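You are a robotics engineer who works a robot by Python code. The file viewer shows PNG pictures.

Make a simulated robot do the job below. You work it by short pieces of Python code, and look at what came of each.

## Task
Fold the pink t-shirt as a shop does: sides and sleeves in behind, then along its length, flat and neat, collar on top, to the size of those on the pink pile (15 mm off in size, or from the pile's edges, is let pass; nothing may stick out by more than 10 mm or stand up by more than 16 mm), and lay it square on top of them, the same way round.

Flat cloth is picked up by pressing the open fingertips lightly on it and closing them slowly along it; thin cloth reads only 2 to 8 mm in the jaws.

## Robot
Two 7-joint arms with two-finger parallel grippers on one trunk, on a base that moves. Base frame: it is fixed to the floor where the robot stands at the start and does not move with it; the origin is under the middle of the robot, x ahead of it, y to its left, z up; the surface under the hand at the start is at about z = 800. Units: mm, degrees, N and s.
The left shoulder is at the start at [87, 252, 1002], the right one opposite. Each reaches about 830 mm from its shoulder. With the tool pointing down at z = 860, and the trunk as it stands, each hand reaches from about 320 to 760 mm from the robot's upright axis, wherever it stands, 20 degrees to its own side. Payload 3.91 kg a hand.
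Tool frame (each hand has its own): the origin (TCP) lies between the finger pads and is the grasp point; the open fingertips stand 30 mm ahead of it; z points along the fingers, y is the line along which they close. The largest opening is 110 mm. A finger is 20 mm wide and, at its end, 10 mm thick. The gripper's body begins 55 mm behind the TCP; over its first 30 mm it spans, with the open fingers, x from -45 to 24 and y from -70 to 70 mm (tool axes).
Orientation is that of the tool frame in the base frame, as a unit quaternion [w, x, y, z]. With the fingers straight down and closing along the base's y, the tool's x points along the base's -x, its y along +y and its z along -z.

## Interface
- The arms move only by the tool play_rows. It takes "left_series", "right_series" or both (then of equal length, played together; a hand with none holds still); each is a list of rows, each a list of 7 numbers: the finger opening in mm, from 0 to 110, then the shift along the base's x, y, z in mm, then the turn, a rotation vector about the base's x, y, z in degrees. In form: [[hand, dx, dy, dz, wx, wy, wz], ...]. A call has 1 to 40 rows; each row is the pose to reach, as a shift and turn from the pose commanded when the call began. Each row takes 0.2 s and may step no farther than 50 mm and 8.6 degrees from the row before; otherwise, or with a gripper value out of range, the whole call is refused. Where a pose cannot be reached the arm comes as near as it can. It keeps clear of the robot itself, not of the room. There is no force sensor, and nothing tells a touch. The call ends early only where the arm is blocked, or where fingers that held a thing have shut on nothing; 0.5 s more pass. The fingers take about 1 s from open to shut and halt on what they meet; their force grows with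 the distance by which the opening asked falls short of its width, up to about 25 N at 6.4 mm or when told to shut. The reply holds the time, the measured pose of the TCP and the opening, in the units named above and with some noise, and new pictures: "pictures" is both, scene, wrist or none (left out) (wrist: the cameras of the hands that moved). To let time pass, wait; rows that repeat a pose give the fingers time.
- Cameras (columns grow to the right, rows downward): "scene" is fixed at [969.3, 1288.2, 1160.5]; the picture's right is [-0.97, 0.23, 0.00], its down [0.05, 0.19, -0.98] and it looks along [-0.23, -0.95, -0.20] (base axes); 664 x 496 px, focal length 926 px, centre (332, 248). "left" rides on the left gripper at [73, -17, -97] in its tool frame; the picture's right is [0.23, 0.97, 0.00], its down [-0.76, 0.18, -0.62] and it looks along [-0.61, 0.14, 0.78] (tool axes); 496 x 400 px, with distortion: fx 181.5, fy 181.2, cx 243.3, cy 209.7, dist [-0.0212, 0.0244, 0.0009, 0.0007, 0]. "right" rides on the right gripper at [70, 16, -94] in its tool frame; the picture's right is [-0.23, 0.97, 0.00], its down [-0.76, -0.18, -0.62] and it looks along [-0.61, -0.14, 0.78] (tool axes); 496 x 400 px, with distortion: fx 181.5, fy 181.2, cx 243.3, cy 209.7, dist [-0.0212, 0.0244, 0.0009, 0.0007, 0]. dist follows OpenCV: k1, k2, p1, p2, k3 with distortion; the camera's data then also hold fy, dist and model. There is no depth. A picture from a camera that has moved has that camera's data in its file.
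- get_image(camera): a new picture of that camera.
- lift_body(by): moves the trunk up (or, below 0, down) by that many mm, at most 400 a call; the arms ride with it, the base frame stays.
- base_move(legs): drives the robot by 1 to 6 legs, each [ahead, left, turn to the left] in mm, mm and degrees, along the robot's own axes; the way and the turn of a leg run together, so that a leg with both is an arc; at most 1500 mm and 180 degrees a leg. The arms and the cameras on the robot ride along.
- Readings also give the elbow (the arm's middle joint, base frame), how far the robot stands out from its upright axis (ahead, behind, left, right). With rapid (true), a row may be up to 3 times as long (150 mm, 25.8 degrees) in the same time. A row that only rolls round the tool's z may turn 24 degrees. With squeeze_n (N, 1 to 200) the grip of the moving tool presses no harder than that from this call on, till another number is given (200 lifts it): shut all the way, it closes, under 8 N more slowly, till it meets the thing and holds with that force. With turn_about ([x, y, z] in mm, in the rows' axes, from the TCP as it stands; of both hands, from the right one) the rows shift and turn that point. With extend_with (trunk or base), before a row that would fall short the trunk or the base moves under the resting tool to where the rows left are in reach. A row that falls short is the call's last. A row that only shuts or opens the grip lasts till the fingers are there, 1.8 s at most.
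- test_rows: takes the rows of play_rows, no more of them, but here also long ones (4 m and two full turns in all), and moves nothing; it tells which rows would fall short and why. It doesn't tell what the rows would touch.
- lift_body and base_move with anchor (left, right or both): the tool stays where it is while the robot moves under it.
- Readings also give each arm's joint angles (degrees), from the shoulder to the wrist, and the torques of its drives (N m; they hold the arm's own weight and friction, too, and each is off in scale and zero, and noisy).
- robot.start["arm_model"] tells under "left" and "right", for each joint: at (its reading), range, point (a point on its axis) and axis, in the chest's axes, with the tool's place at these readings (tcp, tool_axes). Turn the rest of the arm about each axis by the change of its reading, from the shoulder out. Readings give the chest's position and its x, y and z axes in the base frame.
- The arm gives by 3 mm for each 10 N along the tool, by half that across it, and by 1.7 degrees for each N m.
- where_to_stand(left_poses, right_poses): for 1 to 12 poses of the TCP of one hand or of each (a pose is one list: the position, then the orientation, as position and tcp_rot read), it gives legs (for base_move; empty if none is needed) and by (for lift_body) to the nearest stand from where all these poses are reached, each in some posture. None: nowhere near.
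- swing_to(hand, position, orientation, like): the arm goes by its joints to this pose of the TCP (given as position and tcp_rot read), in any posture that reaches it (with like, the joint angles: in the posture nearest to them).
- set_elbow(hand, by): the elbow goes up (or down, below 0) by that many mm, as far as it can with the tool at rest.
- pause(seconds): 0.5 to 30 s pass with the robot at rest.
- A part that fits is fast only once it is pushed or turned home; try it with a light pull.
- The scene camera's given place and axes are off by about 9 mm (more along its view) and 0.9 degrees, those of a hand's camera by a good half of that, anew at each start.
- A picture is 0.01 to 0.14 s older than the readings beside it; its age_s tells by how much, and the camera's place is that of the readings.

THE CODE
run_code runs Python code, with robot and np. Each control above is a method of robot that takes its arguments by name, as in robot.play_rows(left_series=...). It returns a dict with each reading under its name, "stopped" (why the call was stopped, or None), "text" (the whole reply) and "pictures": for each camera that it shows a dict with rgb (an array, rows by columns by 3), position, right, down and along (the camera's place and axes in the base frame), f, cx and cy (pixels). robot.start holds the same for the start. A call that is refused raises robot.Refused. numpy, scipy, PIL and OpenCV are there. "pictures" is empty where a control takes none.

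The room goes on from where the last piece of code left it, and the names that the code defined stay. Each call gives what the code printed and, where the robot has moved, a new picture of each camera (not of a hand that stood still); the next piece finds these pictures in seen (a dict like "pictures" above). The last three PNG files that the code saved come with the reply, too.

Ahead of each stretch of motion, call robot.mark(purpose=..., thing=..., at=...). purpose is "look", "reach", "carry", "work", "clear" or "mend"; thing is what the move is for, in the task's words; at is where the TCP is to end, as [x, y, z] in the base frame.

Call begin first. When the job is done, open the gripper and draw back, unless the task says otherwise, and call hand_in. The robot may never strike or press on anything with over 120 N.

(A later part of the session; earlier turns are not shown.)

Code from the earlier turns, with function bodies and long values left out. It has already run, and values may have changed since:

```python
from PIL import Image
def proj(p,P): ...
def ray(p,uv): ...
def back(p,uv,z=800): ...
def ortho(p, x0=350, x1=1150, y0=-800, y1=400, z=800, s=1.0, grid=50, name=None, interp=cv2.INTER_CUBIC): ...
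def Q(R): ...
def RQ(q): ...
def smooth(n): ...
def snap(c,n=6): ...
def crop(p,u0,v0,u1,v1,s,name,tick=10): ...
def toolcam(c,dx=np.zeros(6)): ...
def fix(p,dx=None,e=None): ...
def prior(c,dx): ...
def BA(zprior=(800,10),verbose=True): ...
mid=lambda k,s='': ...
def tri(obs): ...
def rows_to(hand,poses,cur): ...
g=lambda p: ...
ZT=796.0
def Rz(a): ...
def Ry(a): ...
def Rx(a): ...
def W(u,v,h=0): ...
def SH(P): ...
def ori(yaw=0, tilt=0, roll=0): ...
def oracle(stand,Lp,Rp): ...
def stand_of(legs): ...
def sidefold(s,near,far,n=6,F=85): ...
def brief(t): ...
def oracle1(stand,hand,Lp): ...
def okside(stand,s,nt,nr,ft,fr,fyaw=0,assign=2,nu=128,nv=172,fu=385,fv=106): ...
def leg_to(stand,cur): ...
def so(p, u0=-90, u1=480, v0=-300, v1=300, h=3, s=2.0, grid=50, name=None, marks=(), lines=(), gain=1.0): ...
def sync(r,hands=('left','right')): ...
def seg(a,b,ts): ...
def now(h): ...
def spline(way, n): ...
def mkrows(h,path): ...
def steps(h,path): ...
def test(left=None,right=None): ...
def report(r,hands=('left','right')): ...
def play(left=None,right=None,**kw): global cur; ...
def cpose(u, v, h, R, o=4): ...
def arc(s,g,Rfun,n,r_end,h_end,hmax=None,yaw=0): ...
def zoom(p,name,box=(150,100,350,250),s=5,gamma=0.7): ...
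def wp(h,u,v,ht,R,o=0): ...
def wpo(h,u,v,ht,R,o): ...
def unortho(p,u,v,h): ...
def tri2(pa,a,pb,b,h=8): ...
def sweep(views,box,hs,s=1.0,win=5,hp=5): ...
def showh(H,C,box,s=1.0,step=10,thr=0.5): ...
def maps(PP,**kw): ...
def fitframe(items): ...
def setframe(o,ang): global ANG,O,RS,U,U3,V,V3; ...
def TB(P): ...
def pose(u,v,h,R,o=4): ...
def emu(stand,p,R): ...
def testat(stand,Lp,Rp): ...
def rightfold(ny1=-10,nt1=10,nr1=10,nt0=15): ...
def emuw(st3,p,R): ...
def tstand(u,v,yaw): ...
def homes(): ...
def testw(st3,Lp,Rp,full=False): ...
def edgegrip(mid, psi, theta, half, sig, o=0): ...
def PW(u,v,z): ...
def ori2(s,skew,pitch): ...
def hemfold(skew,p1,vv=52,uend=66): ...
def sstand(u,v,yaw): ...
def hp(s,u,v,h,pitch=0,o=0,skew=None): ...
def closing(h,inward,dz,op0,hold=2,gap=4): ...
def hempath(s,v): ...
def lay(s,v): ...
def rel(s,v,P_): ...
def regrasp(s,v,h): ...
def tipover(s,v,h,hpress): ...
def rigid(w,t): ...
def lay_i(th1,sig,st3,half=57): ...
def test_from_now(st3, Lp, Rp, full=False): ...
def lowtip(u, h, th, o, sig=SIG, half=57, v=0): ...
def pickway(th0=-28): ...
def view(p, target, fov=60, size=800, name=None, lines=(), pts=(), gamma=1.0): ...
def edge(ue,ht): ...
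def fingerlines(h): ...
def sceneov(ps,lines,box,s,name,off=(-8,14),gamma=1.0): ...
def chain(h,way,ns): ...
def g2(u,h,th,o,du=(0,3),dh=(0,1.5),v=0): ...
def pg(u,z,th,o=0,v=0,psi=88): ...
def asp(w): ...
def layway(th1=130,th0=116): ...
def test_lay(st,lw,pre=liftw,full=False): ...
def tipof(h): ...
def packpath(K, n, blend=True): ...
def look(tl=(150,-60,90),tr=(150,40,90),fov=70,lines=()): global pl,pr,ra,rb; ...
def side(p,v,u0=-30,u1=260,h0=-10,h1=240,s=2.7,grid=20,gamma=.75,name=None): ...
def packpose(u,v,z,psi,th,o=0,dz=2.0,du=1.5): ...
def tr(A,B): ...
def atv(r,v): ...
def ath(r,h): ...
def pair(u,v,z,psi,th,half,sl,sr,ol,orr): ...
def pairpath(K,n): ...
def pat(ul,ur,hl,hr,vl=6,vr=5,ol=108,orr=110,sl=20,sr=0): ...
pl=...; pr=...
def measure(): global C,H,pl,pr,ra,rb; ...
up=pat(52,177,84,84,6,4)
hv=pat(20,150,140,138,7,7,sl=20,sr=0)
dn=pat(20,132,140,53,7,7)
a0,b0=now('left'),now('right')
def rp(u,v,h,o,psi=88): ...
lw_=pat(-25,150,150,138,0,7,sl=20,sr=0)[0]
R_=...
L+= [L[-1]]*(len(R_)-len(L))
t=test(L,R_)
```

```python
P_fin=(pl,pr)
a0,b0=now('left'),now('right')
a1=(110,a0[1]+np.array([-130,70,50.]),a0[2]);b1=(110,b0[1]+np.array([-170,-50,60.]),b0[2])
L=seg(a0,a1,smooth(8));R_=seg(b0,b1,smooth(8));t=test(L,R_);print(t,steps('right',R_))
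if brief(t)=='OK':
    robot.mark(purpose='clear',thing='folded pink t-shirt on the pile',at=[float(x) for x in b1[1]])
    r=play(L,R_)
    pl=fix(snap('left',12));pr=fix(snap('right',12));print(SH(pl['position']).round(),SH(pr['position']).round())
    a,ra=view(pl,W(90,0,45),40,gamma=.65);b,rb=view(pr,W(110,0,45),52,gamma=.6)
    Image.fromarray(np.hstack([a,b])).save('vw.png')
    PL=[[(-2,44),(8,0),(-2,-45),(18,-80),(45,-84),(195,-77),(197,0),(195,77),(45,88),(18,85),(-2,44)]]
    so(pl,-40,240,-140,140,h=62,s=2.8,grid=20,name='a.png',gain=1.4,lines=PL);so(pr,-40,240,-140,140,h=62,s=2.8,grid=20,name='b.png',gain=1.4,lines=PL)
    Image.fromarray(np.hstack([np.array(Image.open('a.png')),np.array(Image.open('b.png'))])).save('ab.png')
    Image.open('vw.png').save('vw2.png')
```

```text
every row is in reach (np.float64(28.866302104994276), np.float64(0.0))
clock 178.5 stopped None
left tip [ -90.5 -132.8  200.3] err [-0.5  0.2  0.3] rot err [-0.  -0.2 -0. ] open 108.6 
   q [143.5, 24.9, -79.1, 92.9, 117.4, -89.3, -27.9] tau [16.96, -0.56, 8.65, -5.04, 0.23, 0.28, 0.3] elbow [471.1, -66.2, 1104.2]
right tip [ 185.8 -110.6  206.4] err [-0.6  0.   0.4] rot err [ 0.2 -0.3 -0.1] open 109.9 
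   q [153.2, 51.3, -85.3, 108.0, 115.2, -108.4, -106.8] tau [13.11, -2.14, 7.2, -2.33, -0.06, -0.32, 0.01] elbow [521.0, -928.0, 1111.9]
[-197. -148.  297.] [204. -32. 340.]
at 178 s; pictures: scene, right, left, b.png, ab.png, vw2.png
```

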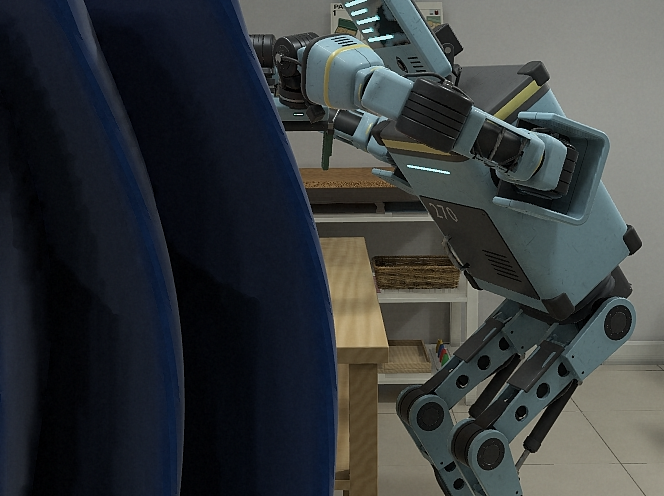

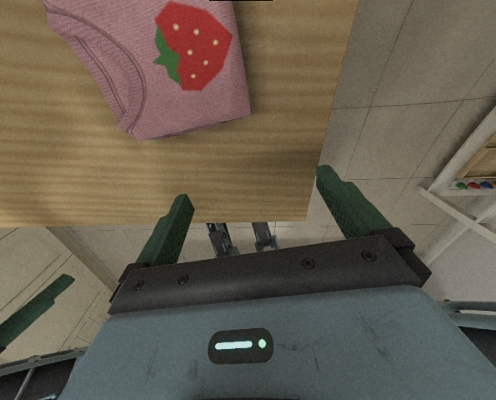

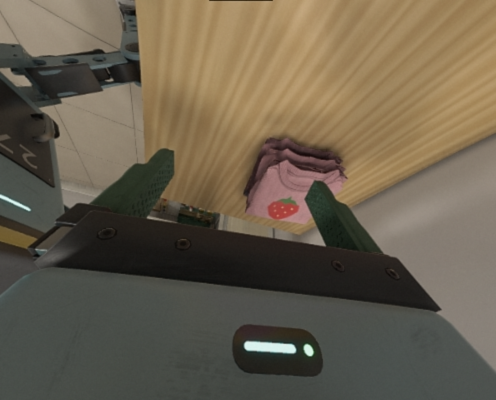

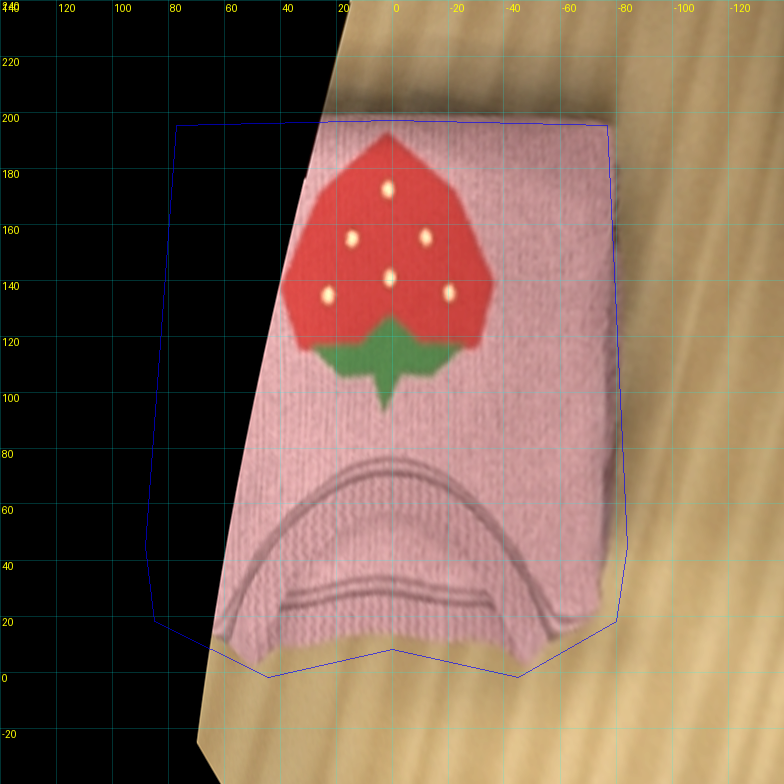

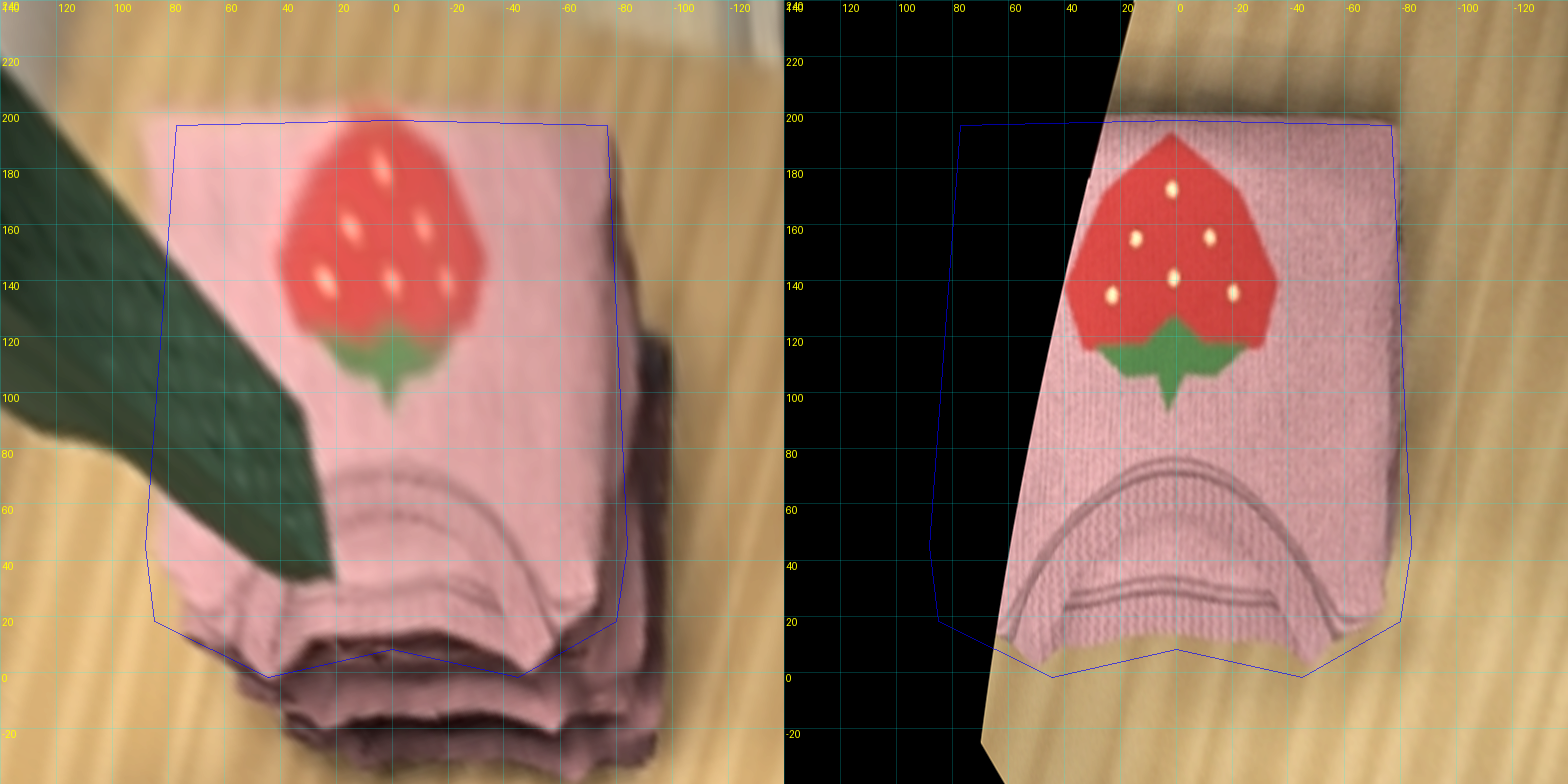

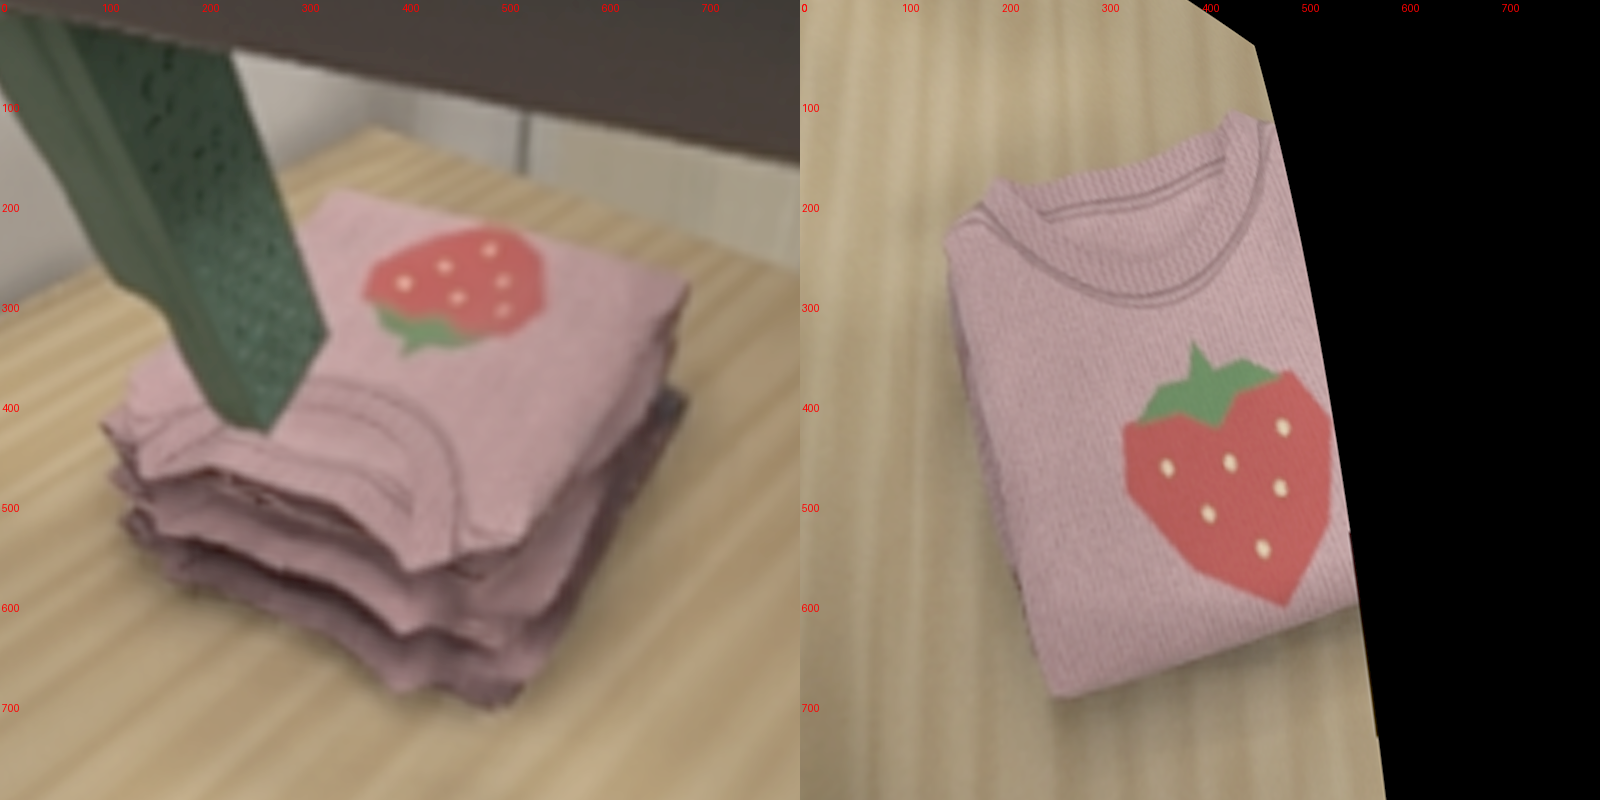

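Request:
hand_in()

```text
Handed in.
```

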